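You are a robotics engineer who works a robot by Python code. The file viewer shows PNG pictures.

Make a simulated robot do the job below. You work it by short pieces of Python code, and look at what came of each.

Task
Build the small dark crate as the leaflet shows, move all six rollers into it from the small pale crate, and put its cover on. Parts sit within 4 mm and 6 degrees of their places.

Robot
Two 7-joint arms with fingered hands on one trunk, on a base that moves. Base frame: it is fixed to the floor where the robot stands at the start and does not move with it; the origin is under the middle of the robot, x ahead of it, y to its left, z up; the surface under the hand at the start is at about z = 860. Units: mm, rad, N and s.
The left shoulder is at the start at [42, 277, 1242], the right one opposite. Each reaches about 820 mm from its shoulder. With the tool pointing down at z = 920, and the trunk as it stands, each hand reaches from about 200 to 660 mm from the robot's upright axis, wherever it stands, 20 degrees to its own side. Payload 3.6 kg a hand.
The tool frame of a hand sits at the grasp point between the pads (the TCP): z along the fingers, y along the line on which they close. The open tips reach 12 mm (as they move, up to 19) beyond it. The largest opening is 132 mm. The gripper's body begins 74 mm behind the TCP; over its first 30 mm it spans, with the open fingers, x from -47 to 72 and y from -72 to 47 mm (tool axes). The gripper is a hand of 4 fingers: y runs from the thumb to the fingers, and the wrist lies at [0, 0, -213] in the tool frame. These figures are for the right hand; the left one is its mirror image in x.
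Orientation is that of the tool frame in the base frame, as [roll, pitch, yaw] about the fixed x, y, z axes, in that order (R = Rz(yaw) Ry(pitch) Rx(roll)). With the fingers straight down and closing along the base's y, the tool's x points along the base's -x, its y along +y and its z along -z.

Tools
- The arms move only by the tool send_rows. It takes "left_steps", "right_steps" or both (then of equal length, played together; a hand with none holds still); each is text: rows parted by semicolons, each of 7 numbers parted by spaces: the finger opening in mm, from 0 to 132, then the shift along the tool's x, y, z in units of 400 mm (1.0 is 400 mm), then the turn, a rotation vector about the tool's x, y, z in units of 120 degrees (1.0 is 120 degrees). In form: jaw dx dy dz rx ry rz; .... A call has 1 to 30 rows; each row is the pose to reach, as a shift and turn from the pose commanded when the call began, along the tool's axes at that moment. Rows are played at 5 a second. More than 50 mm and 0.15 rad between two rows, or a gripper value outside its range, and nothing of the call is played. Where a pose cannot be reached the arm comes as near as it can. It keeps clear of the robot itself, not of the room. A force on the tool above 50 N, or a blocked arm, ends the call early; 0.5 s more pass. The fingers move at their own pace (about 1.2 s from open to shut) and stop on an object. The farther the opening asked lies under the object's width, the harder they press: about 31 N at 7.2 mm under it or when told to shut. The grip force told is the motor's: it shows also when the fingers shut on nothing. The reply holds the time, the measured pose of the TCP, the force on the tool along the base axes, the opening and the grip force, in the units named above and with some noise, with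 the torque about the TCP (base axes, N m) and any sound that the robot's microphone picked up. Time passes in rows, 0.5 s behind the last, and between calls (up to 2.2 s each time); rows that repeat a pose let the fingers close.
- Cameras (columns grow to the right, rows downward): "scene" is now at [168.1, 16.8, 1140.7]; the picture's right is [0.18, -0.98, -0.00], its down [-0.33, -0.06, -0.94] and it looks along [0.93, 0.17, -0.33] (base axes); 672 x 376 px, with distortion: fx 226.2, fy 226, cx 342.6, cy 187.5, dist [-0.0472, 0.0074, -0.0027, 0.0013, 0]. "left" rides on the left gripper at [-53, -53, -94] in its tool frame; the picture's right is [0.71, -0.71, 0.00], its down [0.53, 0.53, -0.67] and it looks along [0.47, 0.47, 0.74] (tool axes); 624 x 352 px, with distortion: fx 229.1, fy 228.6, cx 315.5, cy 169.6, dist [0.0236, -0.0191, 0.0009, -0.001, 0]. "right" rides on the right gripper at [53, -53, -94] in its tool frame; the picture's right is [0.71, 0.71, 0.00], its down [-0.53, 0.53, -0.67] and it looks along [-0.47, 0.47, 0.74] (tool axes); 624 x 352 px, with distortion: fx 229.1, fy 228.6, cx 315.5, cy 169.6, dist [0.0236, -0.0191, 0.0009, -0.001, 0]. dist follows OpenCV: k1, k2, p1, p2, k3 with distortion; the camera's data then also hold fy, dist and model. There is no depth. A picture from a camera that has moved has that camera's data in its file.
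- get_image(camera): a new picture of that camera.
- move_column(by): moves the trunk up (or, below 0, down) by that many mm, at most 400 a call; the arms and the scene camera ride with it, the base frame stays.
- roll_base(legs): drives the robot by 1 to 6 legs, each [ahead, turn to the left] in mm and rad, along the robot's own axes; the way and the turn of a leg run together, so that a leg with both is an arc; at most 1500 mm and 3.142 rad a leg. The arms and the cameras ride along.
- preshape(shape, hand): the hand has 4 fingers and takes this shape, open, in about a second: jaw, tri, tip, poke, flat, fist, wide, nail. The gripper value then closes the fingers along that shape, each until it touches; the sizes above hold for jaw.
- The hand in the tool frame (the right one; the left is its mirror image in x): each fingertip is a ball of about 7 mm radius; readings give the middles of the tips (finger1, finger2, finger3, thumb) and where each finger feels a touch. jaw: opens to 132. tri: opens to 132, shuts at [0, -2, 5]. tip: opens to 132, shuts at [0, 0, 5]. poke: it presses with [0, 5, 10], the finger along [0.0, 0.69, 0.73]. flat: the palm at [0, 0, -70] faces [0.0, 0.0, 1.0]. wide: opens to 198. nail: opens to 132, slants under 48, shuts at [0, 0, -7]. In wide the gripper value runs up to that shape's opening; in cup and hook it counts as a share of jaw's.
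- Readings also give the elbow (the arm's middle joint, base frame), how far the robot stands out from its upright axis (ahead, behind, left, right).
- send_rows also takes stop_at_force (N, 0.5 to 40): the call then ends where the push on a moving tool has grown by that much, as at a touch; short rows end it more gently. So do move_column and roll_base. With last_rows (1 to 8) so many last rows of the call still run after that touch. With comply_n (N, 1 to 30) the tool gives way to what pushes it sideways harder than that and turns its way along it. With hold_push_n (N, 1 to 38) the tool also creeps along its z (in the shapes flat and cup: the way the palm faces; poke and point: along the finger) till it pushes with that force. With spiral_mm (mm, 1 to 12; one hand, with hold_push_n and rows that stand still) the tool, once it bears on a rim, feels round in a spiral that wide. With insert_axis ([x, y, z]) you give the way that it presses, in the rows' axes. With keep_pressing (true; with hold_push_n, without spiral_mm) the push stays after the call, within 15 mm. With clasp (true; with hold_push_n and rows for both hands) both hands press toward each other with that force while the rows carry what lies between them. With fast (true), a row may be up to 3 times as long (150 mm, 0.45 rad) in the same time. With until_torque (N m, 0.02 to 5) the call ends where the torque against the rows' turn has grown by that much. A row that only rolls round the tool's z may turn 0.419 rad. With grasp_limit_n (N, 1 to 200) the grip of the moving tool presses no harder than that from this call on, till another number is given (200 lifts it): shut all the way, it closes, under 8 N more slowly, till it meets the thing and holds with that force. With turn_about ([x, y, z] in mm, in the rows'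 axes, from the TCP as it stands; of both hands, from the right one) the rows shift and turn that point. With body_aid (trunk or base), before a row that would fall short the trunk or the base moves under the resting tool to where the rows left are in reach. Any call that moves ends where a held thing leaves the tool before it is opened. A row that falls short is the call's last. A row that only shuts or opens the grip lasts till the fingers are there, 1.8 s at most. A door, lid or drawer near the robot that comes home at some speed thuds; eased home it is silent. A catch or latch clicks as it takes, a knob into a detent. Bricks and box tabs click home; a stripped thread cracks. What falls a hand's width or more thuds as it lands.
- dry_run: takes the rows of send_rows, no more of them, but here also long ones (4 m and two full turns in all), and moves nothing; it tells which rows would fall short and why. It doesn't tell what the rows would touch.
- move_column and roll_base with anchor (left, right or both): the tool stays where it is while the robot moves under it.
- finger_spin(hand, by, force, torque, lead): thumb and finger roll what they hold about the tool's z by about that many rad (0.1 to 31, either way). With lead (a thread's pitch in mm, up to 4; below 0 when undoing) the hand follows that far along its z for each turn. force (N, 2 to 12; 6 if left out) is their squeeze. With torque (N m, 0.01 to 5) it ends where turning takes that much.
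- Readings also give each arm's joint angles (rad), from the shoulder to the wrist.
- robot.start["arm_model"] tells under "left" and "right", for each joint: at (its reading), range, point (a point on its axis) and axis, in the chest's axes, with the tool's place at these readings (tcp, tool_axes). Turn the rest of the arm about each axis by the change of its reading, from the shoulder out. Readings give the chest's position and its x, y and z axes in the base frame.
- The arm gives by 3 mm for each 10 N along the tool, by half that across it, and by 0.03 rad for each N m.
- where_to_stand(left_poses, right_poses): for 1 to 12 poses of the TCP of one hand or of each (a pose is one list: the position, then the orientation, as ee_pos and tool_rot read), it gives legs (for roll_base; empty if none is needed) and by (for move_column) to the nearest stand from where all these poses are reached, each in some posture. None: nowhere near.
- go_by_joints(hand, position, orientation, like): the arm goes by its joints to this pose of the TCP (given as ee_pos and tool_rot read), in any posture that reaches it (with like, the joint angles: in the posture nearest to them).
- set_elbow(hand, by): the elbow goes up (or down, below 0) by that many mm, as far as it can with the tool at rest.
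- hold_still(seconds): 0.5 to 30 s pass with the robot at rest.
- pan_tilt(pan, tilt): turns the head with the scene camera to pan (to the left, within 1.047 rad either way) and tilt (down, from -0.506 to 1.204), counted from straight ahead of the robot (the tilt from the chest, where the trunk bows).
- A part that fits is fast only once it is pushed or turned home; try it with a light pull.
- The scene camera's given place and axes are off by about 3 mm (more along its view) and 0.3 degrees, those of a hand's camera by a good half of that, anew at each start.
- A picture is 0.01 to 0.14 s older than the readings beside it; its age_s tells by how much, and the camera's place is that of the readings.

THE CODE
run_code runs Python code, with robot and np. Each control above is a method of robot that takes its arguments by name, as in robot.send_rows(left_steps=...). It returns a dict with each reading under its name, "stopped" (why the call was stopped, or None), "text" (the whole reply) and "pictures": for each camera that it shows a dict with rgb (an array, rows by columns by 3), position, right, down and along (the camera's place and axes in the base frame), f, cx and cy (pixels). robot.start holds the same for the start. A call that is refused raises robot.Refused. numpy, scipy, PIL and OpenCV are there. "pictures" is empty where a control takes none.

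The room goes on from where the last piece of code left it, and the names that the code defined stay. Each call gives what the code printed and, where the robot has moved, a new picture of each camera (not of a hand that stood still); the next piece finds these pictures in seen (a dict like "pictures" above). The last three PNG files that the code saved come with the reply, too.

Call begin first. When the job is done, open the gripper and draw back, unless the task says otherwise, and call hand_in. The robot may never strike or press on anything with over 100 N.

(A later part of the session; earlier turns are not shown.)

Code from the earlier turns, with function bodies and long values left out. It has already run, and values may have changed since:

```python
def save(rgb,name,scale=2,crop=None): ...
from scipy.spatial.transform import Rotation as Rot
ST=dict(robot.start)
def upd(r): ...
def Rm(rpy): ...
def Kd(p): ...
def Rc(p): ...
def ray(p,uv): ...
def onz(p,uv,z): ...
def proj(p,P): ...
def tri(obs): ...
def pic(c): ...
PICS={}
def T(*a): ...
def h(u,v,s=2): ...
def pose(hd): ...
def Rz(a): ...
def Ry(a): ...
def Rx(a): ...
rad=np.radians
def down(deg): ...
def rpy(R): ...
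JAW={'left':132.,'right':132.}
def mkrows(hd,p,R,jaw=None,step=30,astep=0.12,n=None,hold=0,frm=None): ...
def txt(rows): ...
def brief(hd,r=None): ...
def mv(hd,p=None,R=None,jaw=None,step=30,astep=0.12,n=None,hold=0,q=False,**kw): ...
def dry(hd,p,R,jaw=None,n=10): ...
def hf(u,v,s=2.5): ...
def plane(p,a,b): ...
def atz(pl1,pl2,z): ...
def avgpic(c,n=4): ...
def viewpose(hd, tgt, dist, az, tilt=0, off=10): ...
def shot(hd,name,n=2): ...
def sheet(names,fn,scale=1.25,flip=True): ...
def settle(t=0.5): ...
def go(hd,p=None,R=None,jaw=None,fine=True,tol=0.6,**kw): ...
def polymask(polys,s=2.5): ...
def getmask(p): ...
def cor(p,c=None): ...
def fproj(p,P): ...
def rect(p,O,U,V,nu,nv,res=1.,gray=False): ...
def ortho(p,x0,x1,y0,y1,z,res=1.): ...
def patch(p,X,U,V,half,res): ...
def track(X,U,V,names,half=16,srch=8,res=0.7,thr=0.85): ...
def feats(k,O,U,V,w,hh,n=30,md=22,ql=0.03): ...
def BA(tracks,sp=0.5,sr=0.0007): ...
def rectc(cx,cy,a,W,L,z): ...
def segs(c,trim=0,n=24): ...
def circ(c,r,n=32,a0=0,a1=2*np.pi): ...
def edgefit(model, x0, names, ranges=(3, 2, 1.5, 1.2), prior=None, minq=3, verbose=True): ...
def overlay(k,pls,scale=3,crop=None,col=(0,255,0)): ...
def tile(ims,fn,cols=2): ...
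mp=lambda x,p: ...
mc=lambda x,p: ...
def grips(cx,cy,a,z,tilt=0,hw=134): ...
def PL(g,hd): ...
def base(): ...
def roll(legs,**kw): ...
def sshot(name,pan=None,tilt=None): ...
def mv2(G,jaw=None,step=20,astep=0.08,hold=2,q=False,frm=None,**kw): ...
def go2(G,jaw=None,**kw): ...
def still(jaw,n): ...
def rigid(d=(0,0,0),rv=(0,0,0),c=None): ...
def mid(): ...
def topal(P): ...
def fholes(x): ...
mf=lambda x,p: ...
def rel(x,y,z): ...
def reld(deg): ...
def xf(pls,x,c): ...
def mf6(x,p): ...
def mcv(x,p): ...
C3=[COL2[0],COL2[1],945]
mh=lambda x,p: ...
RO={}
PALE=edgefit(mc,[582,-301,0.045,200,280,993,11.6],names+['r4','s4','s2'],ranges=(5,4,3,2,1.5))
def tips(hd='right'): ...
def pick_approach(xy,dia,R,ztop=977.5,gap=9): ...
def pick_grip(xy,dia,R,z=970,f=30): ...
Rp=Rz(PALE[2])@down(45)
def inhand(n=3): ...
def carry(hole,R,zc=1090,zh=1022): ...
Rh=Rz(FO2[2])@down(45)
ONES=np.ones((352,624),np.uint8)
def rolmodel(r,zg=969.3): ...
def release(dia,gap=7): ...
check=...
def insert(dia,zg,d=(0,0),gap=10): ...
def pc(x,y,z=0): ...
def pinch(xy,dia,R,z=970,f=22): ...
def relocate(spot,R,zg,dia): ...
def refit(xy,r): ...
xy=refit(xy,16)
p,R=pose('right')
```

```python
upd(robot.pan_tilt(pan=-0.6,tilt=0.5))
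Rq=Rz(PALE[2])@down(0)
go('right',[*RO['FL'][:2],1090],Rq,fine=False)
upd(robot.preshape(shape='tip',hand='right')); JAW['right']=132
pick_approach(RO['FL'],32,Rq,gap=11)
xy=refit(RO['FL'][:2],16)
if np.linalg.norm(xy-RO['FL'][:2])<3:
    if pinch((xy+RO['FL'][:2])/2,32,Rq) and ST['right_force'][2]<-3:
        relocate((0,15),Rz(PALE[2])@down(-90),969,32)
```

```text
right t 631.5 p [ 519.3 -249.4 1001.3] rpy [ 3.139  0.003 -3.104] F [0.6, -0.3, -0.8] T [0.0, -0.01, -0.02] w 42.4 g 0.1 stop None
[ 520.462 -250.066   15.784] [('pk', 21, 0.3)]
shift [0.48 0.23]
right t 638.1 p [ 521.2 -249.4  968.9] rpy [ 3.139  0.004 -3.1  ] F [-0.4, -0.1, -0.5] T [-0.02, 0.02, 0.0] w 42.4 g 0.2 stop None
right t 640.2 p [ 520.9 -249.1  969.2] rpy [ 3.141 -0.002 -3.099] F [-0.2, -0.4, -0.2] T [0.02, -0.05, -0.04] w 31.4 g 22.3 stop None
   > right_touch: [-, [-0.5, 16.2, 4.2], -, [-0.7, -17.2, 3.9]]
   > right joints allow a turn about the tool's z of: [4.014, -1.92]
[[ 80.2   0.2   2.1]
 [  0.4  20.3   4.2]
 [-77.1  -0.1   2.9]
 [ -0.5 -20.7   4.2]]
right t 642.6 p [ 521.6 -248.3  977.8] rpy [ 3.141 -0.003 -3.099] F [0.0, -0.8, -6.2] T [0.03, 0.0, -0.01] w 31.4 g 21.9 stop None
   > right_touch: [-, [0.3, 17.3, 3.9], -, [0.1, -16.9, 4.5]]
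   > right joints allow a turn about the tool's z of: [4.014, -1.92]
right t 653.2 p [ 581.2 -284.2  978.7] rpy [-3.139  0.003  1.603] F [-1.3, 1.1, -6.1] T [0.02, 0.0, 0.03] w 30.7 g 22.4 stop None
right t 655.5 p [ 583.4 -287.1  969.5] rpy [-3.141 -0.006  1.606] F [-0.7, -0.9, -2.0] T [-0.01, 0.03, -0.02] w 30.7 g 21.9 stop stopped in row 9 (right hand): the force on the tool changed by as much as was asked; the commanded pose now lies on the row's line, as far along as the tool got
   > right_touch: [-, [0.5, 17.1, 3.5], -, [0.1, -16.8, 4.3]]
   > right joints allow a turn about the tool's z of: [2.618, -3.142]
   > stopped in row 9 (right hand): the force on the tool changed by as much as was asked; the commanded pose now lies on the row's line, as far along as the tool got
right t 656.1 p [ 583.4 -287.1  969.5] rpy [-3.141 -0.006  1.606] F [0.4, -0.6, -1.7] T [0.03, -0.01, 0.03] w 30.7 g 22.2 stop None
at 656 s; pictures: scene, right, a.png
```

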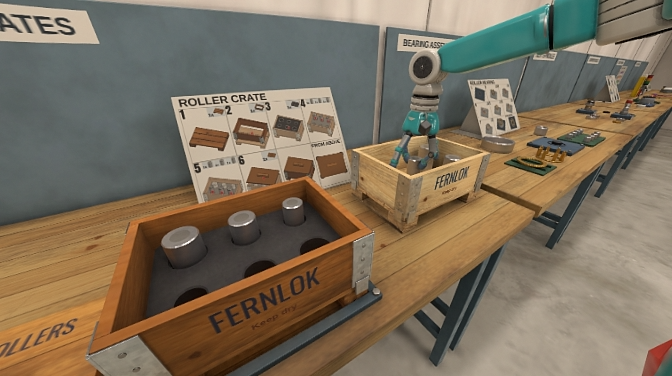

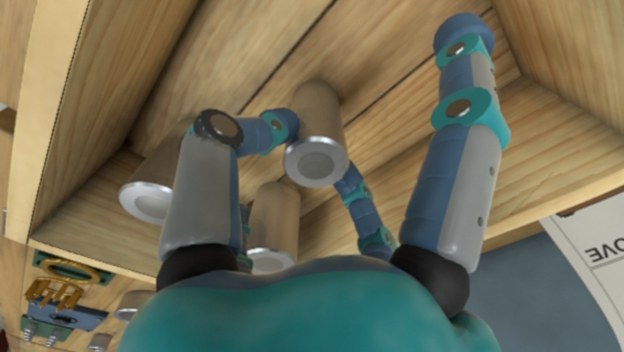

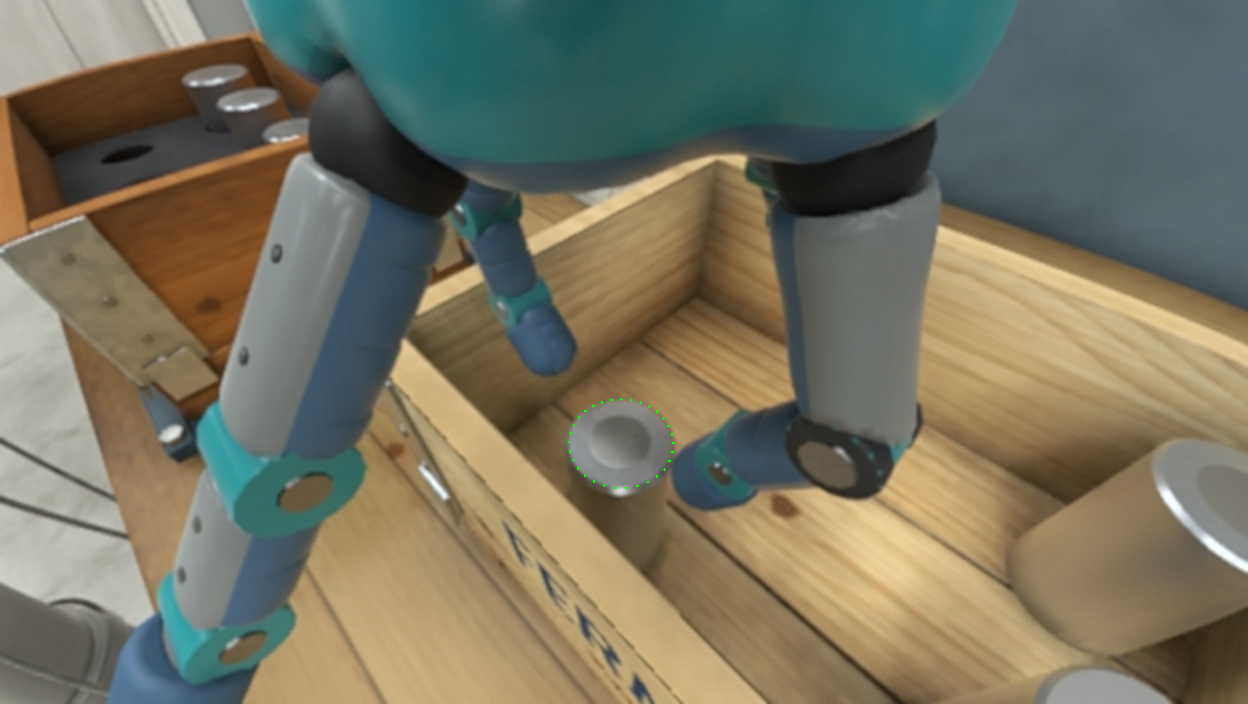

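```python
xy=pose('right')[0][:2].copy()
release(32,12)
upd(robot.preshape(shape='jaw',hand='right')); JAW['right']=132
pick_approach(xy,32,Rp,gap=11)
xy2=refit(xy,16)
if np.linalg.norm(xy2-xy)<3.5 and pick_grip(xy2+[0,0.5],32,Rp,z=970):
    if carry('FL',Rh): check(16.3,970)
```

```text
right t 657.7 p [ 581.3 -287.4  969.7] rpy [ 3.139 -0.005  1.607] F [1.8, -0.3, 0.7] T [0.02, -0.03, -0.04] w 30.7 g 22.3 stop None
right t 660.6 p [ 581.1 -287.9  968.9] rpy [ 3.139 -0.005  1.607] F [-0.2, 0.2, 0.8] T [0.0, 0.01, 0.01] w 43.7 g 0.1 stop None
   > right joints allow a turn about the tool's z of: [2.618, -3.142]
right t 674.4 p [ 583.2 -287.4 1002.5] rpy [-3.138  0.005 -2.315] F [-1.1, -0.1, -0.1] T [0.01, -0.03, 0.02] w 42.7 g 0.1 stop None
[ 581.606 -285.174   15.719] [('pk', 24, 0.09)]
shift [-1.794  1.926]
right t 677.3 p [ 581.  -283.9  971.4] rpy [ 3.141  0.002 -2.32 ] F [-0.1, -0.7, 0.0] T [0.02, 0.02, -0.01] w 42.7 g 0.0 stop None
right t 679.9 p [ 582.8 -284.2  969.3] rpy [ 3.139  0.001 -2.32 ] F [0.5, 0.3, -1.9] T [0.02, -0.03, 0.0] w 32.1 g 20.8 stop None
   > right_touch: [[16.9, 0.4, 3.9], [0.1, 15.4, 3.9], [-16.2, 0.7, 4.0], [-0.4, -16.7, 3.8]]
   > right joints allow a turn about the tool's z of: [5.061, -0.873]
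[[ 21.2   0.3   4. ]
 [ -0.2  20.6   4.2]
 [-19.8   0.    4.1]
 [  0.3 -20.2   3.7]]
right t 682.7 p [ 582.4 -284.   984.1] rpy [ 3.141  0.002 -2.32 ] F [0.3, -0.1, -6.0] T [-0.01, -0.03, -0.02] w 32.6 g 30.7 stop None
   > right_touch: [[17.3, 0.2, 3.6], [-0.3, 16.9, 4.4], [-15.8, 0.6, 3.3], [-0.2, -16.6, 3.5]]
   > right joints allow a turn about the tool's z of: [5.061, -0.873]
inhand [0.05 0.35 0.  ] [0.25  0.025]
right t 701.3 p [ 433.1  210.1 1023.3] rpy [ 3.138  0.001 -2.303] F [-0.3, 0.7, -5.3] T [0.0, 0.01, -0.02] w 32.8 g 30.5 stop None
at 703 s; pictures: scene, right, a.png
```

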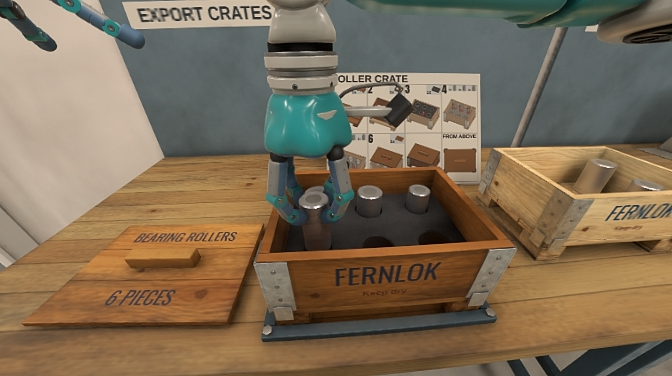

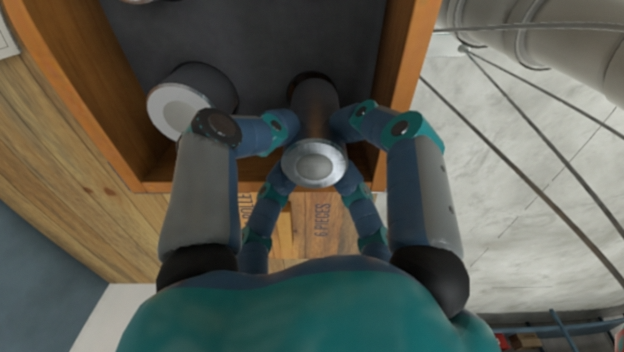

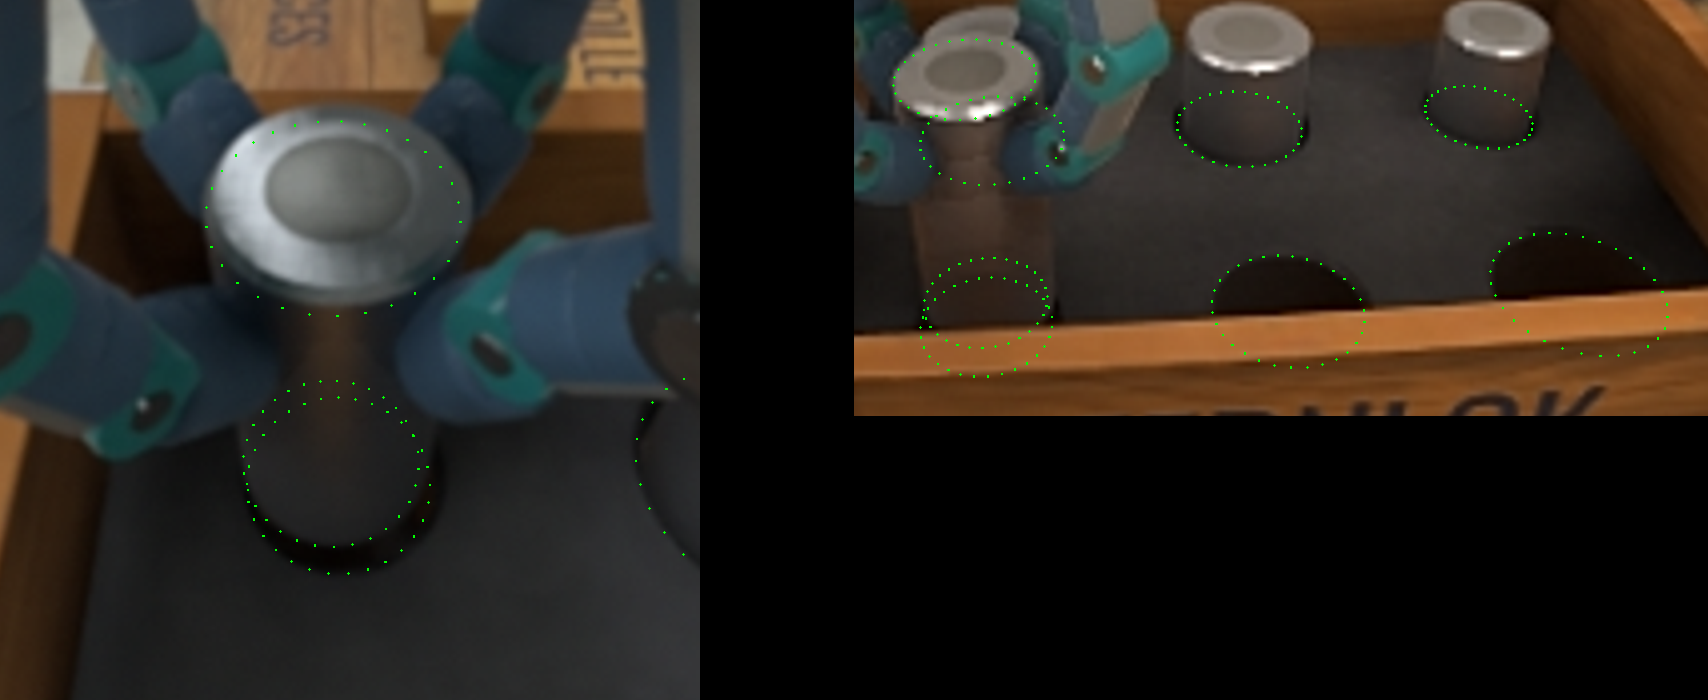

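```python
p,R=pose('right'); mv('right',p+[1.0,0,-2],R,n=2,hold=2,q=True)
if insert(32,970):
    upd(robot.pan_tilt(pan=-0.35,tilt=0.55))
    pick_approach(RO['FR'][:2]+[0.8,0],38,Rp,gap=9)
    xy=refit(RO['FR'][:2],19)
```

```text
right t 708.9 p [434.1 210.  974.8] rpy [ 3.141 -0.005 -2.298] F [0.4, 0.2, -3.5] T [0.01, -0.01, 0.0] w 32.9 g 29.9 stop stopped in row 20 (right hand): the force on the tool changed by as much as was asked; the commanded pose now lies on the row's line, as far along as the tool got
   > right_touch: [[16.8, 0.0, 3.6], [-0.2, 16.5, 3.0], [-16.9, -0.1, 3.6], [-0.2, -17.8, 4.0]]
   > right joints allow a turn about the tool's z of: [4.014, -2.094]
   > stopped in row 20 (right hand): the force on the tool changed by as much as was asked; the commanded pose now lies on the row's line, as far along as the tool got
right t 709.4 p [434.2 210.1 974.9] rpy [ 3.141 -0.005 -2.298] F [0.7, 0.4, -3.2] T [0.01, -0.04, 0.0] w 32.9 g 29.7 stop None
right t 713.1 p [433.2 209.3 975.1] rpy [ 3.141 -0.003 -2.298] F [1.4, 2.5, 1.8] T [0.09, 0.0, -0.05] w 32.9 g 30.2 stop None
right t 715.7 p [433.2 209.  975. ] rpy [ 3.141 -0.005 -2.298] F [0.0, -0.6, 0.3] T [0.04, -0.01, 0.0] w 41.5 g 0.1 stop None
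   > right joints allow a turn about the tool's z of: [4.014, -2.094]
right t 730.3 p [ 542.4 -375.2 1003.3] rpy [-3.14   0.002 -2.32 ] F [0.4, 0.2, 0.1] T [-0.03, -0.01, 0.01] w 47.8 g 0.0 stop None
[ 540.723 -376.861   18.64 ] [('pk', 22, 0.11)]
shift [-0.764 -0.22 ]
at 730 s; pictures: scene, right, a.png
```

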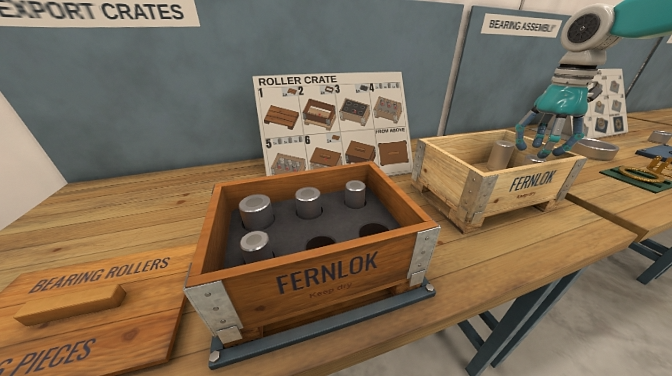

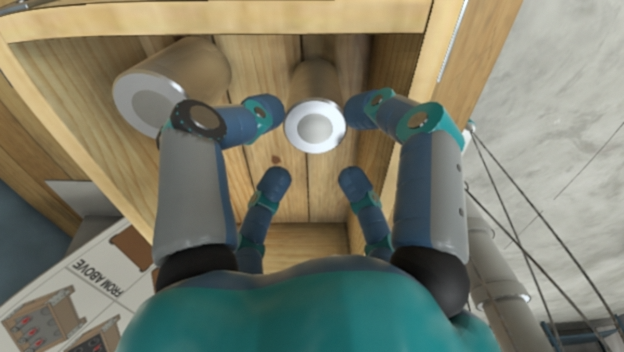

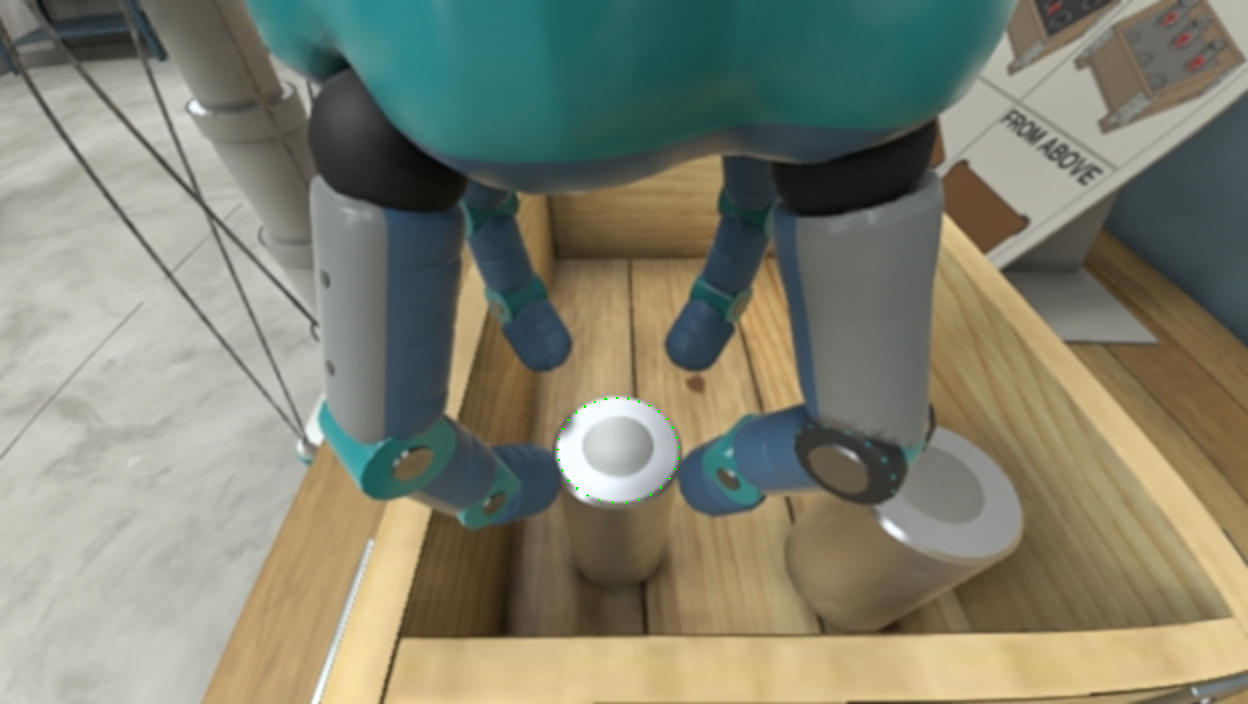

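```python
if pick_grip(xy+[1.0,0.3],38,Rp,z=972):
    if carry('FM',Rh,zh=1024): check(19.3,971.5)
```

```text
right t 733.0 p [ 540.4 -377.   974.3] rpy [-3.14   0.002 -2.32 ] F [0.6, -0.2, -1.0] T [-0.02, -0.02, 0.03] w 47.8 g 0.1 stop None
right t 734.6 p [ 540.7 -377.2  973.6] rpy [-3.14   0.002 -2.32 ] F [0.1, 0.0, -0.3] T [0.04, -0.04, 0.02] w 37.4 g 20.7 stop None
   > right_touch: [[19.2, -0.3, 3.6], [0.4, 18.5, 4.5], [-21.2, -0.4, 4.4], [0.0, -20.5, 4.2]]
   > right joints allow a turn about the tool's z of: [5.236, -0.698]
[[ 21.9  -0.2   3.6]
 [  0.5  22.9   4. ]
 [-23.9   0.    5.3]
 [  0.5 -23.6   4.1]]
right t 736.9 p [ 541.2 -377.6  983.3] rpy [ 3.141 -0.002 -2.313] F [0.5, -0.4, -7.3] T [0.0, 0.0, -0.01] w 37.2 g 30.2 stop None
   > right_touch: [[19.0, 0.3, 3.7], [0.2, 18.4, 4.9], [-21.3, -0.1, 5.2], [-0.2, -19.4, 3.1]]
   > right joints allow a turn about the tool's z of: [5.236, -0.698]
inhand [-1. -1.  0.] [-0.542 -0.167]
right t 754.4 p [ 437.6  128.  1025.5] rpy [-3.137  0.003 -2.298] F [0.3, -0.2, -6.5] T [-0.01, 0.02, -0.02] w 36.7 g 29.8 stop None
at 756 s; pictures: scene, right, a.png
```

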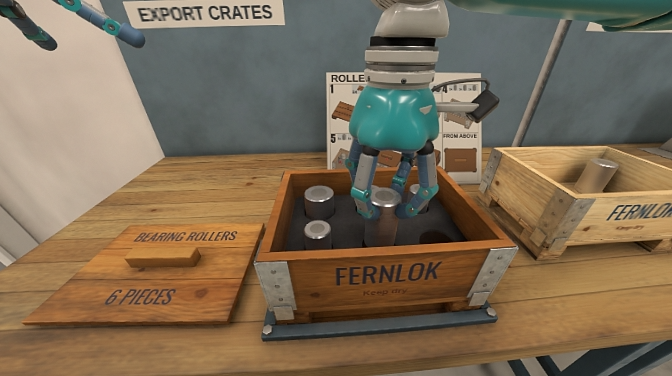

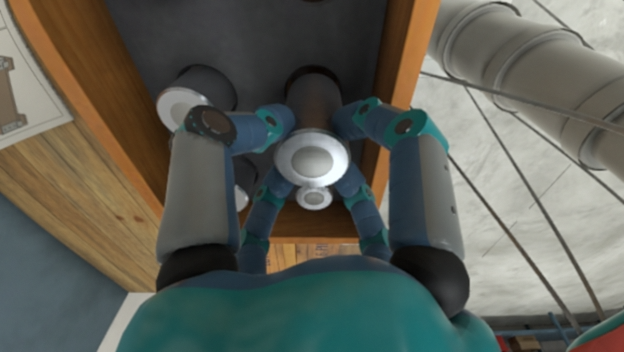

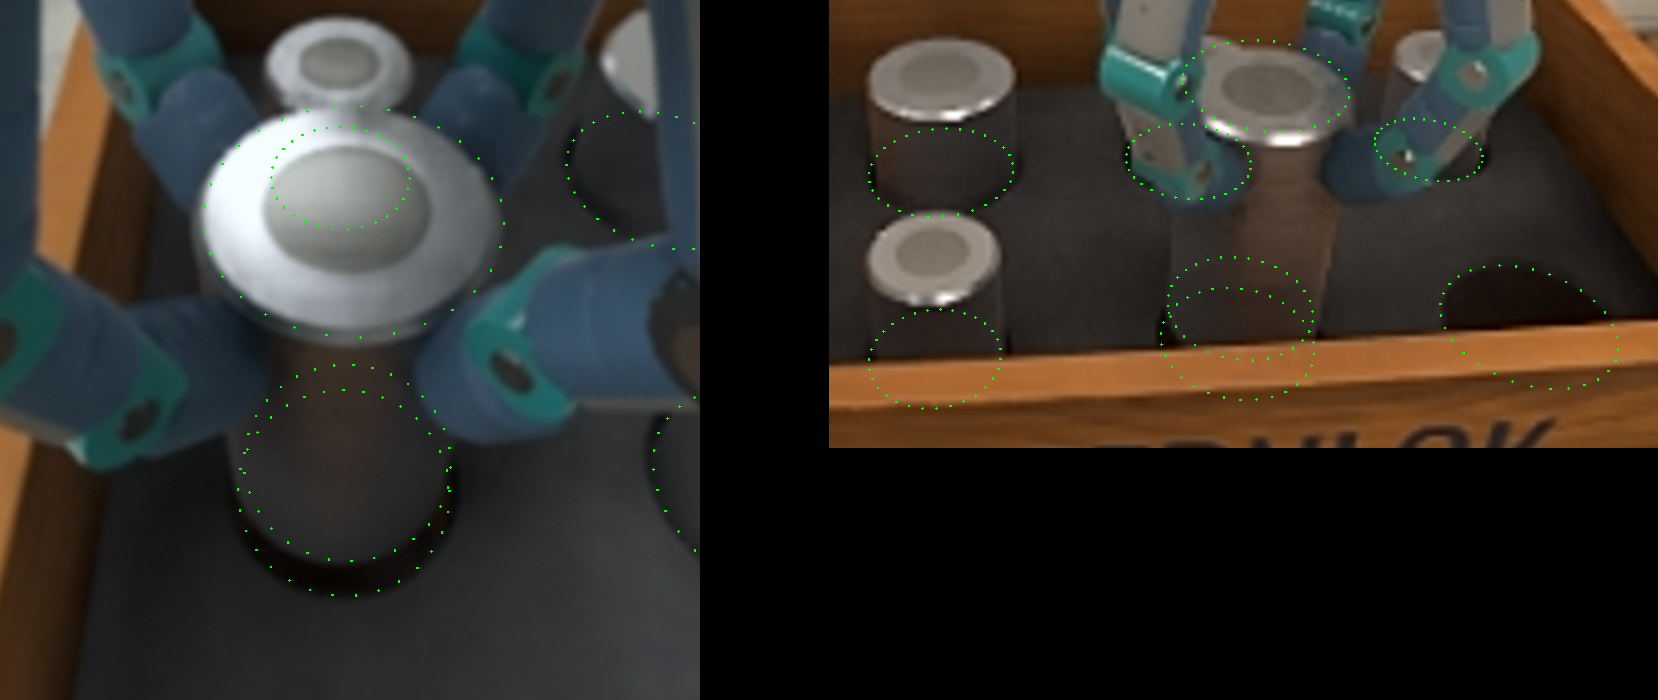

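```python
p,R=pose('right'); mv('right',p+[0.8,0,-2],R,n=2,hold=2,q=True)
if insert(38,973):
    upd(robot.pan_tilt(pan=-0.6,tilt=0.5))
    ax=Rz(PALE[2])@np.array([1,1,0])/2**.5
    Rq=Rot.from_rotvec(-rad(30)*ax).as_matrix()@Rz(PALE[2])@down(-45)
    go('right',[560,-200,1130],Rz(PALE[2])@down(0),fine=False)
    upd(robot.preshape(shape='tip',hand='right')); JAW['right']=132
    off=-(Rq@[0,0,5.])
    t=RO['BR'][:2]+off[:2]
    ok=go('right',[t[0],t[1],1100],Rq,jaw=55,fine=False)
    if ok: ok=go('right',[t[0],t[1],1008],Rq,step=8,tol=0.9,stop_at_force=4)
    brief('right'); xy=refit(RO['BR'][:2],22)
    p,R=pose('right'); print([(p+R@q-pc(0,0))@Rz(PALE[2]) for q in tips()])
```

```text
right t 762.1 p [437.6 127.1 979.3] rpy [-3.139  0.003 -2.298] F [0.5, 0.8, -4.0] T [0.0, 0.02, 0.01] w 36.9 g 29.9 stop stopped in row 21 (right hand): the force on the tool changed by as much as was asked; the commanded pose now lies on the row's line, as far along as the tool got
   > right_touch: [[19.6, -0.4, 4.0], [-0.3, 19.0, 3.6], [-20.7, -0.1, 4.0], [-0.9, -19.9, 4.5]]
   > right joints allow a turn about the tool's z of: [4.014, -2.094]
   > stopped in row 21 (right hand): the force on the tool changed by as much as was asked; the commanded pose now lies on the row's line, as far along as the tool got
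right t 762.6 p [437.6 127.1 979.3] rpy [-3.139  0.001 -2.298] F [1.1, 0.3, -4.0] T [-0.03, 0.01, -0.02] w 36.9 g 30.4 stop None
right t 764.7 p [437.6 127.2 979.1] rpy [-3.139  0.003 -2.298] F [-0.1, 0.1, -1.4] T [-0.02, -0.04, 0.02] w 37.3 g 30.1 stop None
right t 767.5 p [437.7 126.5 977.3] rpy [-3.139  0.001 -2.298] F [0.2, 0.1, -1.3] T [-0.01, 0.0, -0.02] w 48.0 g 0.0 stop None
   > right joints allow a turn about the tool's z of: [4.014, -2.094]
right t 786.3 p [ 630.2 -384.5 1008.4] rpy [3.138 0.523 2.394] F [-0.2, 0.3, 0.2] T [-0.02, 0.03, 0.02] w 55.1 g 0.0 stop None
[ 633.294 -385.398   22.916] [('pk', 22, 0.16)]
shift [ 0.542 -0.039]
[array([-13.661, -27.751, 967.41 ]), array([  70.557,  -63.741, 1004.199]), array([  99.714, -140.386, 1062.208]), array([  22.826, -110.621, 1003.591])]
at 786 s; pictures: scene, right, a.png
```

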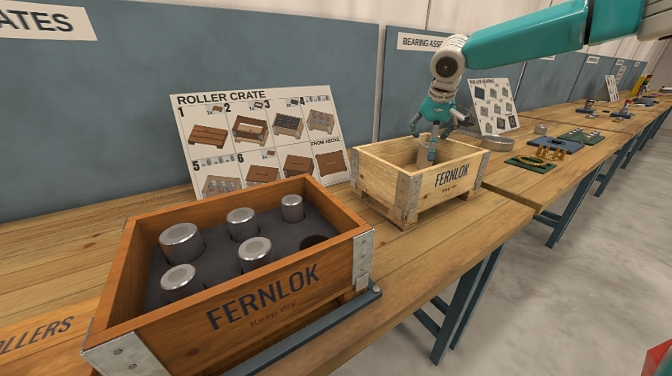

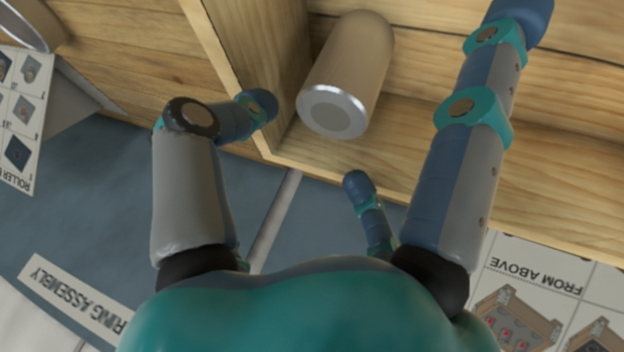

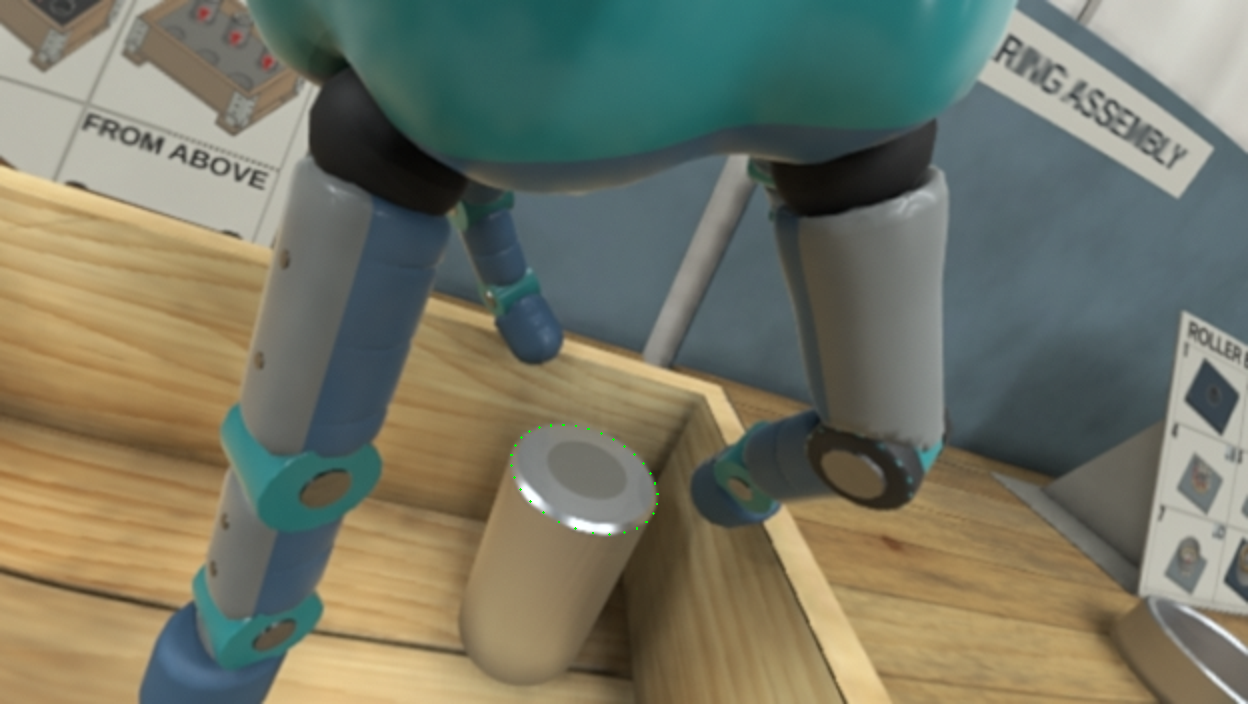

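```python
t=(xy+RO['BR'][:2])/2+off[:2]
pinch(t,44,Rq,z=971,f=30)
```

```text
right t 793.4 p [ 630.7 -383.2  971.6] rpy [-3.133  0.521  2.403] F [0.8, 0.5, 0.1] T [0.0, -0.01, 0.02] w 55.1 g 0.0 stop None
right t 795.5 p [ 631.1 -382.   971.4] rpy [-3.133  0.52   2.401] F [-0.5, -0.1, -0.5] T [-0.01, -0.03, -0.01] w 42.6 g 29.9 stop None
   > right_touch: [-, [1.0, 22.8, 3.6], -, [-0.3, -22.3, 4.4]]
   > right joints allow a turn about the tool's z of: [5.061, -2.793]
[[ 85.1   0.3   0.1]
 [  0.6  26.2   3.8]
 [-78.   -0.4   3.2]
 [ -0.2 -26.7   4.3]]
right t 797.8 p [ 633.9 -384.2  974.8] rpy [-3.134  0.52   2.402] F [0.1, 0.3, -10.0] T [0.01, -0.01, 0.01] w 41.9 g 30.6 stop None
   > right_touch: [-, [0.2, 23.2, 5.4], -, [0.3, -22.0, 4.1]]
   > right joints allow a turn about the tool's z of: [5.061, -2.793]
at 798 s; pictures: scene, right
```

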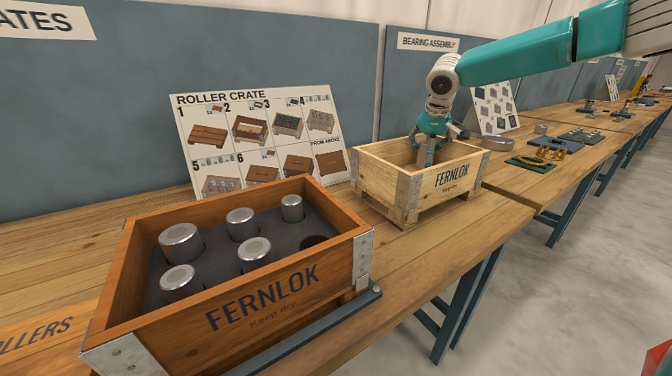

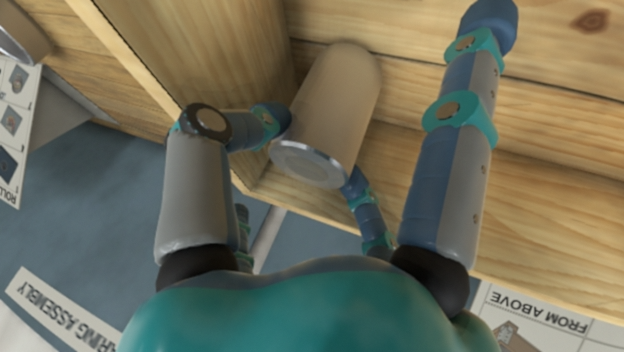

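```python
p,R=pose('right')
r=mv('right',p+[-3,3,6],R,step=3,q=True)
t=pc(12,-30)+off*[1,1,0]
r=mv('right',[t[0],t[1],981],R,step=4,stop_at_force=4,hold=2)
if not r['stopped']:
    r=mv('right',[t[0],t[1],965],R,step=1.5,stop_at_force=5,q=True); settle(); brief('right')
    xy=(pose('right')[0]-off)[:2]
    if release(44,13):
        go('right',[xy[0],xy[1],1110],Rp,fine=False)
        upd(robot.preshape(shape='jaw',hand='right')); JAW['right']=132
        pick_approach(xy,44,Rp,gap=12)
        xy2=refit(xy,22.3)
```

```text
right t 803.1 p [ 594. -328.  982.] rpy [-3.134  0.518  2.401] F [-0.3, 0.5, -8.9] T [0.01, 0.02, -0.03] w 41.8 g 29.7 stop None
   > right_touch: [-, [-0.5, 23.1, 3.8], -, [-0.3, -21.7, 4.7]]
   > right joints allow a turn about the tool's z of: [5.411, -2.967]
right t 805.8 p [ 592.6 -328.6  970.5] rpy [-3.135  0.519  2.399] F [-1.2, 2.0, -6.2] T [0.01, -0.03, 0.0] w 41.7 g 30.2 stop stopped in row 11 (right hand): the force on the tool changed by as much as was asked; the commanded pose now lies on the row's line, as far along as the tool got
   > right_touch: [-, [-0.3, 22.3, 4.7], -, [-0.4, -22.1, 4.0]]
   > right joints allow a turn about the tool's z of: [5.411, -3.142]
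   > stopped in row 11 (right hand): the force on the tool changed by as much as was asked; the commanded pose now lies on the row's line, as far along as the tool got
right t 806.3 p [ 592.5 -328.9  970.5] rpy [-3.135  0.519  2.399] F [-0.3, 1.4, -6.8] T [0.03, 0.02, 0.01] w 41.7 g 29.4 stop None
right t 809.9 p [ 592.7 -328.6  970.1] rpy [-3.133  0.521  2.399] F [-1.5, -1.2, -2.1] T [-0.02, 0.04, -0.01] w 42.1 g 30.0 stop None
right t 813.3 p [ 594.6 -327.8  969.4] rpy [-3.135  0.521  2.399] F [-0.1, 0.5, -0.3] T [-0.03, -0.01, 0.01] w 57.0 g 0.1 stop None
   > right joints allow a turn about the tool's z of: [5.411, -3.142]
right t 825.6 p [ 594.6 -330.8 1002.6] rpy [-3.139 -0.001 -2.318] F [-0.6, -0.7, -0.6] T [0.03, -0.02, 0.01] w 56.4 g 0.0 stop None
[ 595.088 -329.22    21.589] [('pk', 24, 0.05)]
shift [0.754 1.379]
at 826 s; pictures: scene, right, a.png
```

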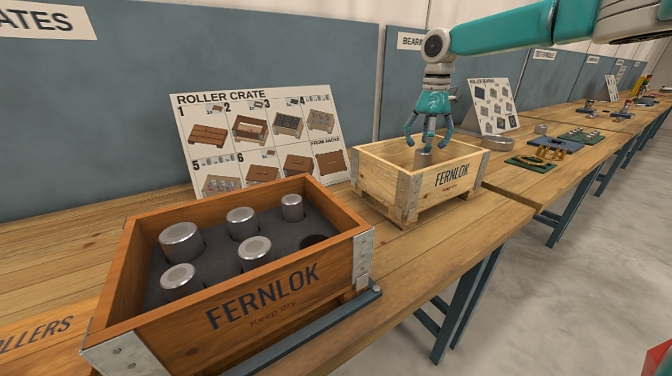

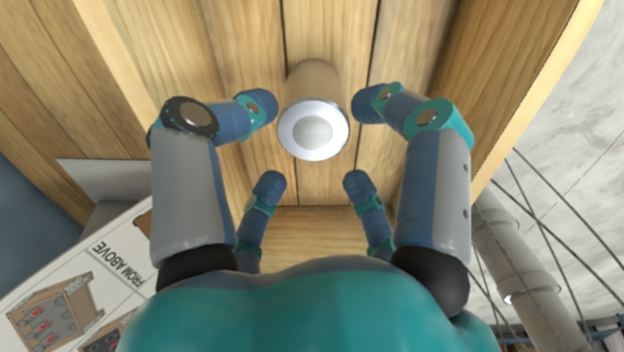

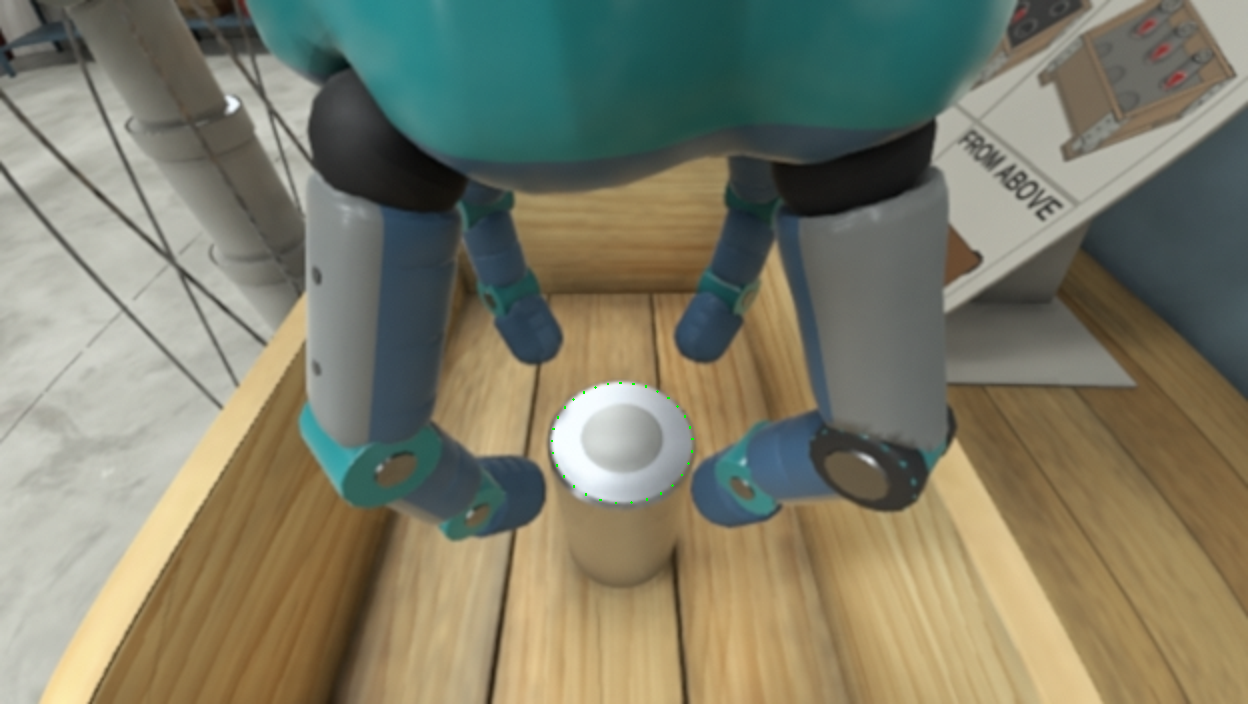

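```python
if pick_grip(xy2,44,Rp,z=970):
    if carry('FR',Rh,zh=1022): check(22.3,970)
```

```text
right t 828.5 p [ 595.1 -332.   968.9] rpy [ 3.135 -0.001 -2.318] F [-0.9, -0.3, 0.1] T [-0.02, -0.01, 0.0] w 56.4 g 0.1 stop None
right t 830.9 p [ 594.1 -330.5  967.3] rpy [ 3.138  0.002 -2.318] F [0.4, 0.6, -1.5] T [0.01, -0.06, 0.02] w 44.5 g 30.6 stop None
   > right_touch: [[22.4, 0.1, 4.3], [0.1, 21.0, 4.1], [-23.1, 0.4, 4.6], [0.1, -23.2, 4.3]]
   > right joints allow a turn about the tool's z of: [5.236, -0.698]
[[ 25.   -0.5   4.3]
 [  0.2  25.4   4.1]
 [-27.5   0.9   4.2]
 [  0.2 -26.6   3.9]]
right t 834.3 p [ 593.5 -328.5  979.8] rpy [ 3.133  0.001 -2.32 ] F [-0.7, 0.0, -9.9] T [-0.01, 0.02, -0.02] w 44.5 g 29.8 stop None
   > right_touch: [[21.8, 0.7, 3.5], [0.0, 22.4, 3.1], [-23.5, 0.0, 5.0], [0.5, -23.4, 3.8]]
   > right joints allow a turn about the tool's z of: [5.236, -0.698]
inhand [-1.25 -0.25  0.  ] [-0.142 -0.317]
right t 851.4 p [ 441.4   47.2 1021.9] rpy [-3.141 -0.001 -2.296] F [-0.4, 0.4, -10.4] T [0.03, 0.02, 0.01] w 44.8 g 29.8 stop None
at 853 s; pictures: scene, right, a.png
```

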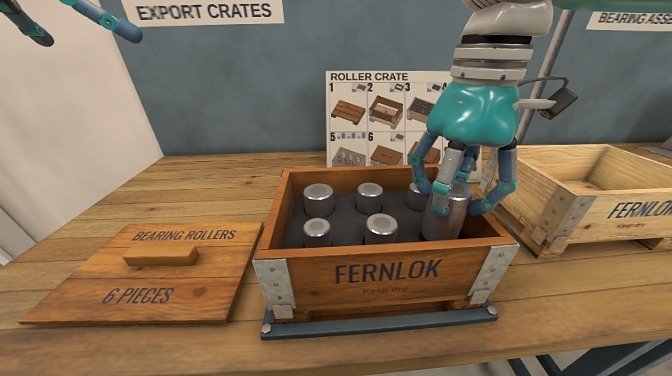

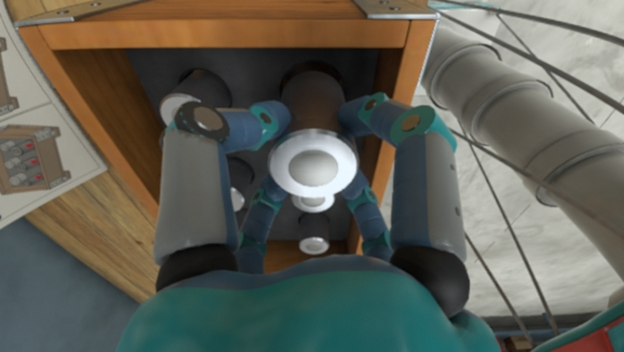

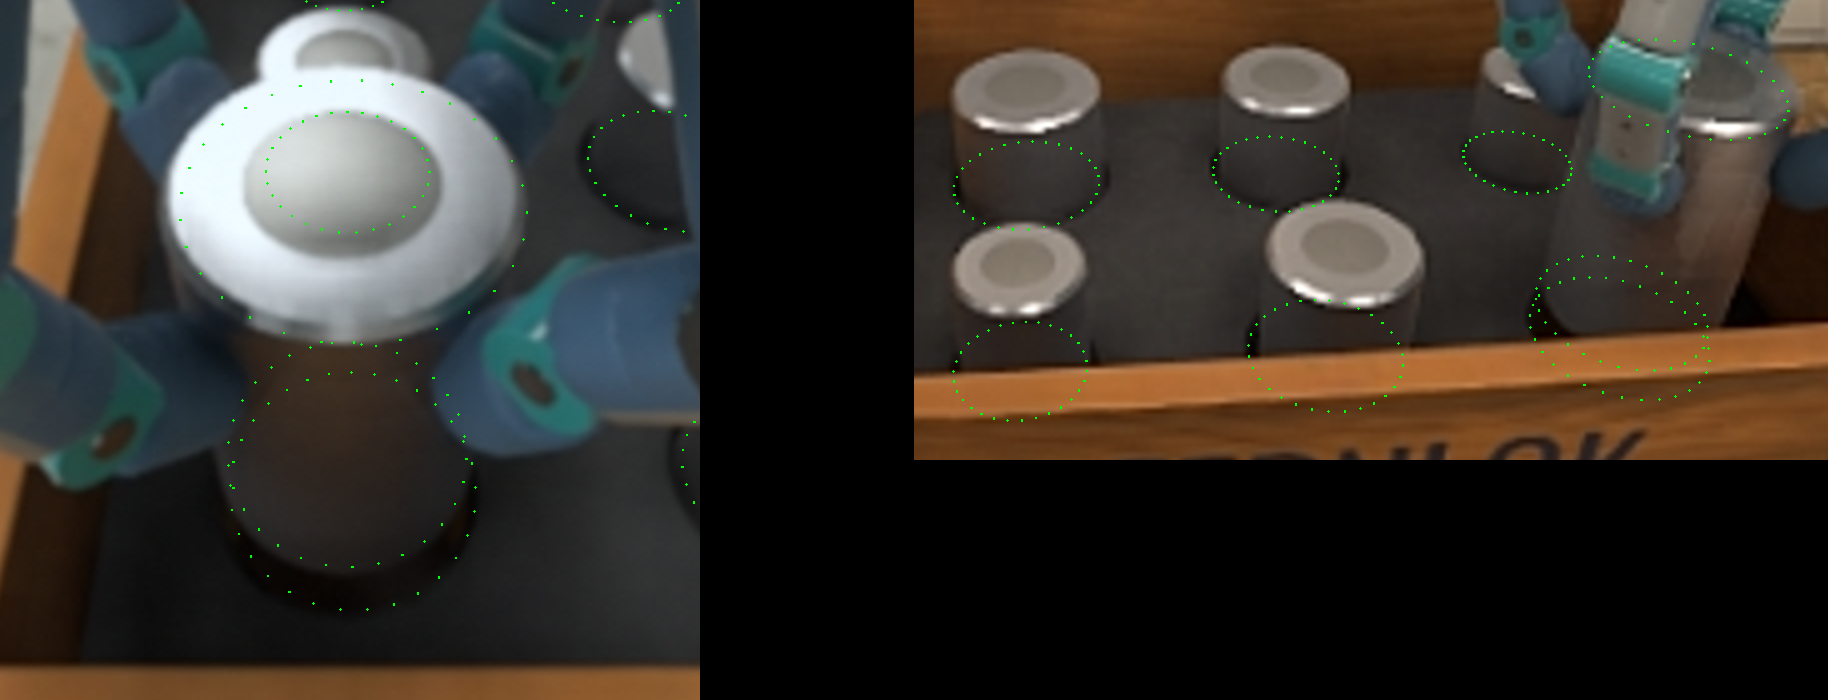

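```python
p,R=pose('right'); mv('right',p+[1.0,0,-2],R,n=2,hold=2,q=True)
if insert(44,968.5,gap=10):
    go('right',[470,0,1140],down(45),fine=False)
    upd(robot.preshape(shape='wide',hand='right')); JAW['right']=198
    p,R=viewpose('right',C3,310,90,20); go('right',p,R,fine=False); settle(1); shot('right','rh0')
    p,R=viewpose('right',C3,310,130,15); go('right',p,R,fine=False); settle(1); shot('right','rh1')
    go('right',[450,-150,1160],down(45),fine=False)
    p,R=viewpose('left',C3,310,-90,8); go('left',p,R,fine=False); settle(1); shot('left','lh0')
    go('left',[440,480,1170],down(120),fine=False); sshot('sh0',-0.1,0.55)
    sheet(['rh0','rh1','lh0','sh0'],'a.png')
```

```text
right t 856.5 p [ 441.2   47.7 1007.6] rpy [-3.141 -0.001 -2.296] F [-0.4, 0.2, -9.9] T [-0.04, 0.05, -0.01] w 44.8 g 29.8 stop stopped in row 7 (right hand): the force on the tool changed by as much as was asked; the commanded pose now lies on the row's line, as far along as the tool got
   > right_touch: [[22.7, -0.5, 4.1], [0.1, 22.0, 4.1], [-22.6, 0.8, 3.4], [-0.3, -22.7, 3.6]]
   > right joints allow a turn about the tool's z of: [4.014, -2.094]
   > stopped in row 7 (right hand): the force on the tool changed by as much as was asked; the commanded pose now lies on the row's line, as far along as the tool got
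right t 857.0 p [ 441.4   48.2 1007.6] rpy [-3.14  -0.002 -2.296] F [-0.4, -1.9, -9.3] T [-0.1, 0.04, 0.0] w 44.8 g 29.9 stop None
NOT DOWN
at 857 s; pictures: scene, right
```

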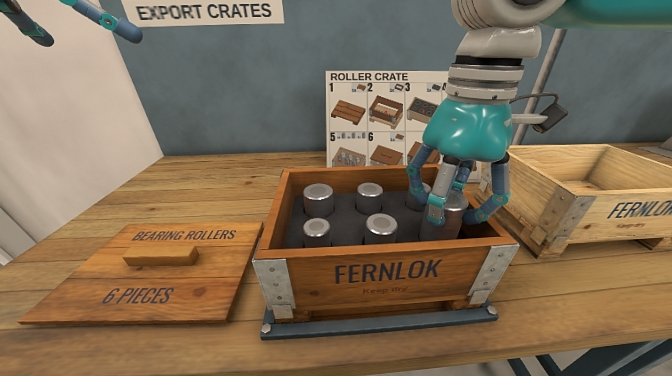

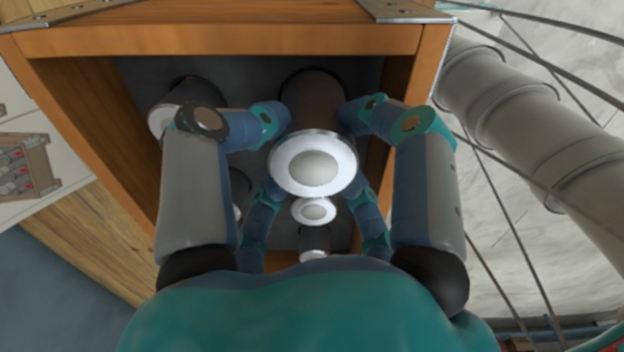

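```python
p,R=pose('right'); mv('right',p+[0.8,-2.0,0],R,n=2,hold=3)
ok=insert(44,968.5,gap=10)
```

```text
right t 858.5 p [ 443.2   46.4 1008.4] rpy [-3.141 -0.001 -2.296] F [0.6, -0.2, -9.0] T [0.0, 0.03, -0.02] w 44.8 g 30.1 stop None
   > right_touch: [[22.0, -0.3, 4.0], [-0.7, 22.4, 4.2], [-23.2, -0.5, 2.7], [-0.2, -22.9, 3.9]]
   > right joints allow a turn about the tool's z of: [4.014, -2.094]
right t 862.4 p [442.4  45.3 974.5] rpy [-3.141  0.001 -2.296] F [1.7, 0.9, -6.2] T [0.02, -0.01, -0.03] w 44.8 g 30.1 stop stopped in row 17 (right hand): the force on the tool changed by as much as was asked; the commanded pose now lies on the row's line, as far along as the tool got
   > right_touch: [[22.0, -0.3, 3.7], [-0.1, 21.8, 3.4], [-23.0, -0.1, 2.8], [-0.4, -22.5, 4.0]]
   > right joints allow a turn about the tool's z of: [4.189, -2.094]
   > stopped in row 17 (right hand): the force on the tool changed by as much as was asked; the commanded pose now lies on the row's line, as far along as the tool got
right t 862.9 p [442.2  45.4 974.6] rpy [-3.141  0.001 -2.296] F [1.3, 0.5, -5.7] T [0.01, 0.0, 0.0] w 44.8 g 29.6 stop None
right t 867.7 p [442.6  45.9 974.1] rpy [ 3.14  -0.001 -2.296] F [0.7, -1.5, -1.7] T [-0.02, 0.06, -0.01] w 44.8 g 29.9 stop None
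right t 871.0 p [444.1  45.5 973.6] rpy [-3.14   0.001 -2.296] F [-0.3, 0.7, 0.4] T [-0.03, -0.01, -0.02] w 52.4 g 0.0 stop None
   > right joints allow a turn about the tool's z of: [4.189, -2.094]
at 874 s; pictures: scene, right
```

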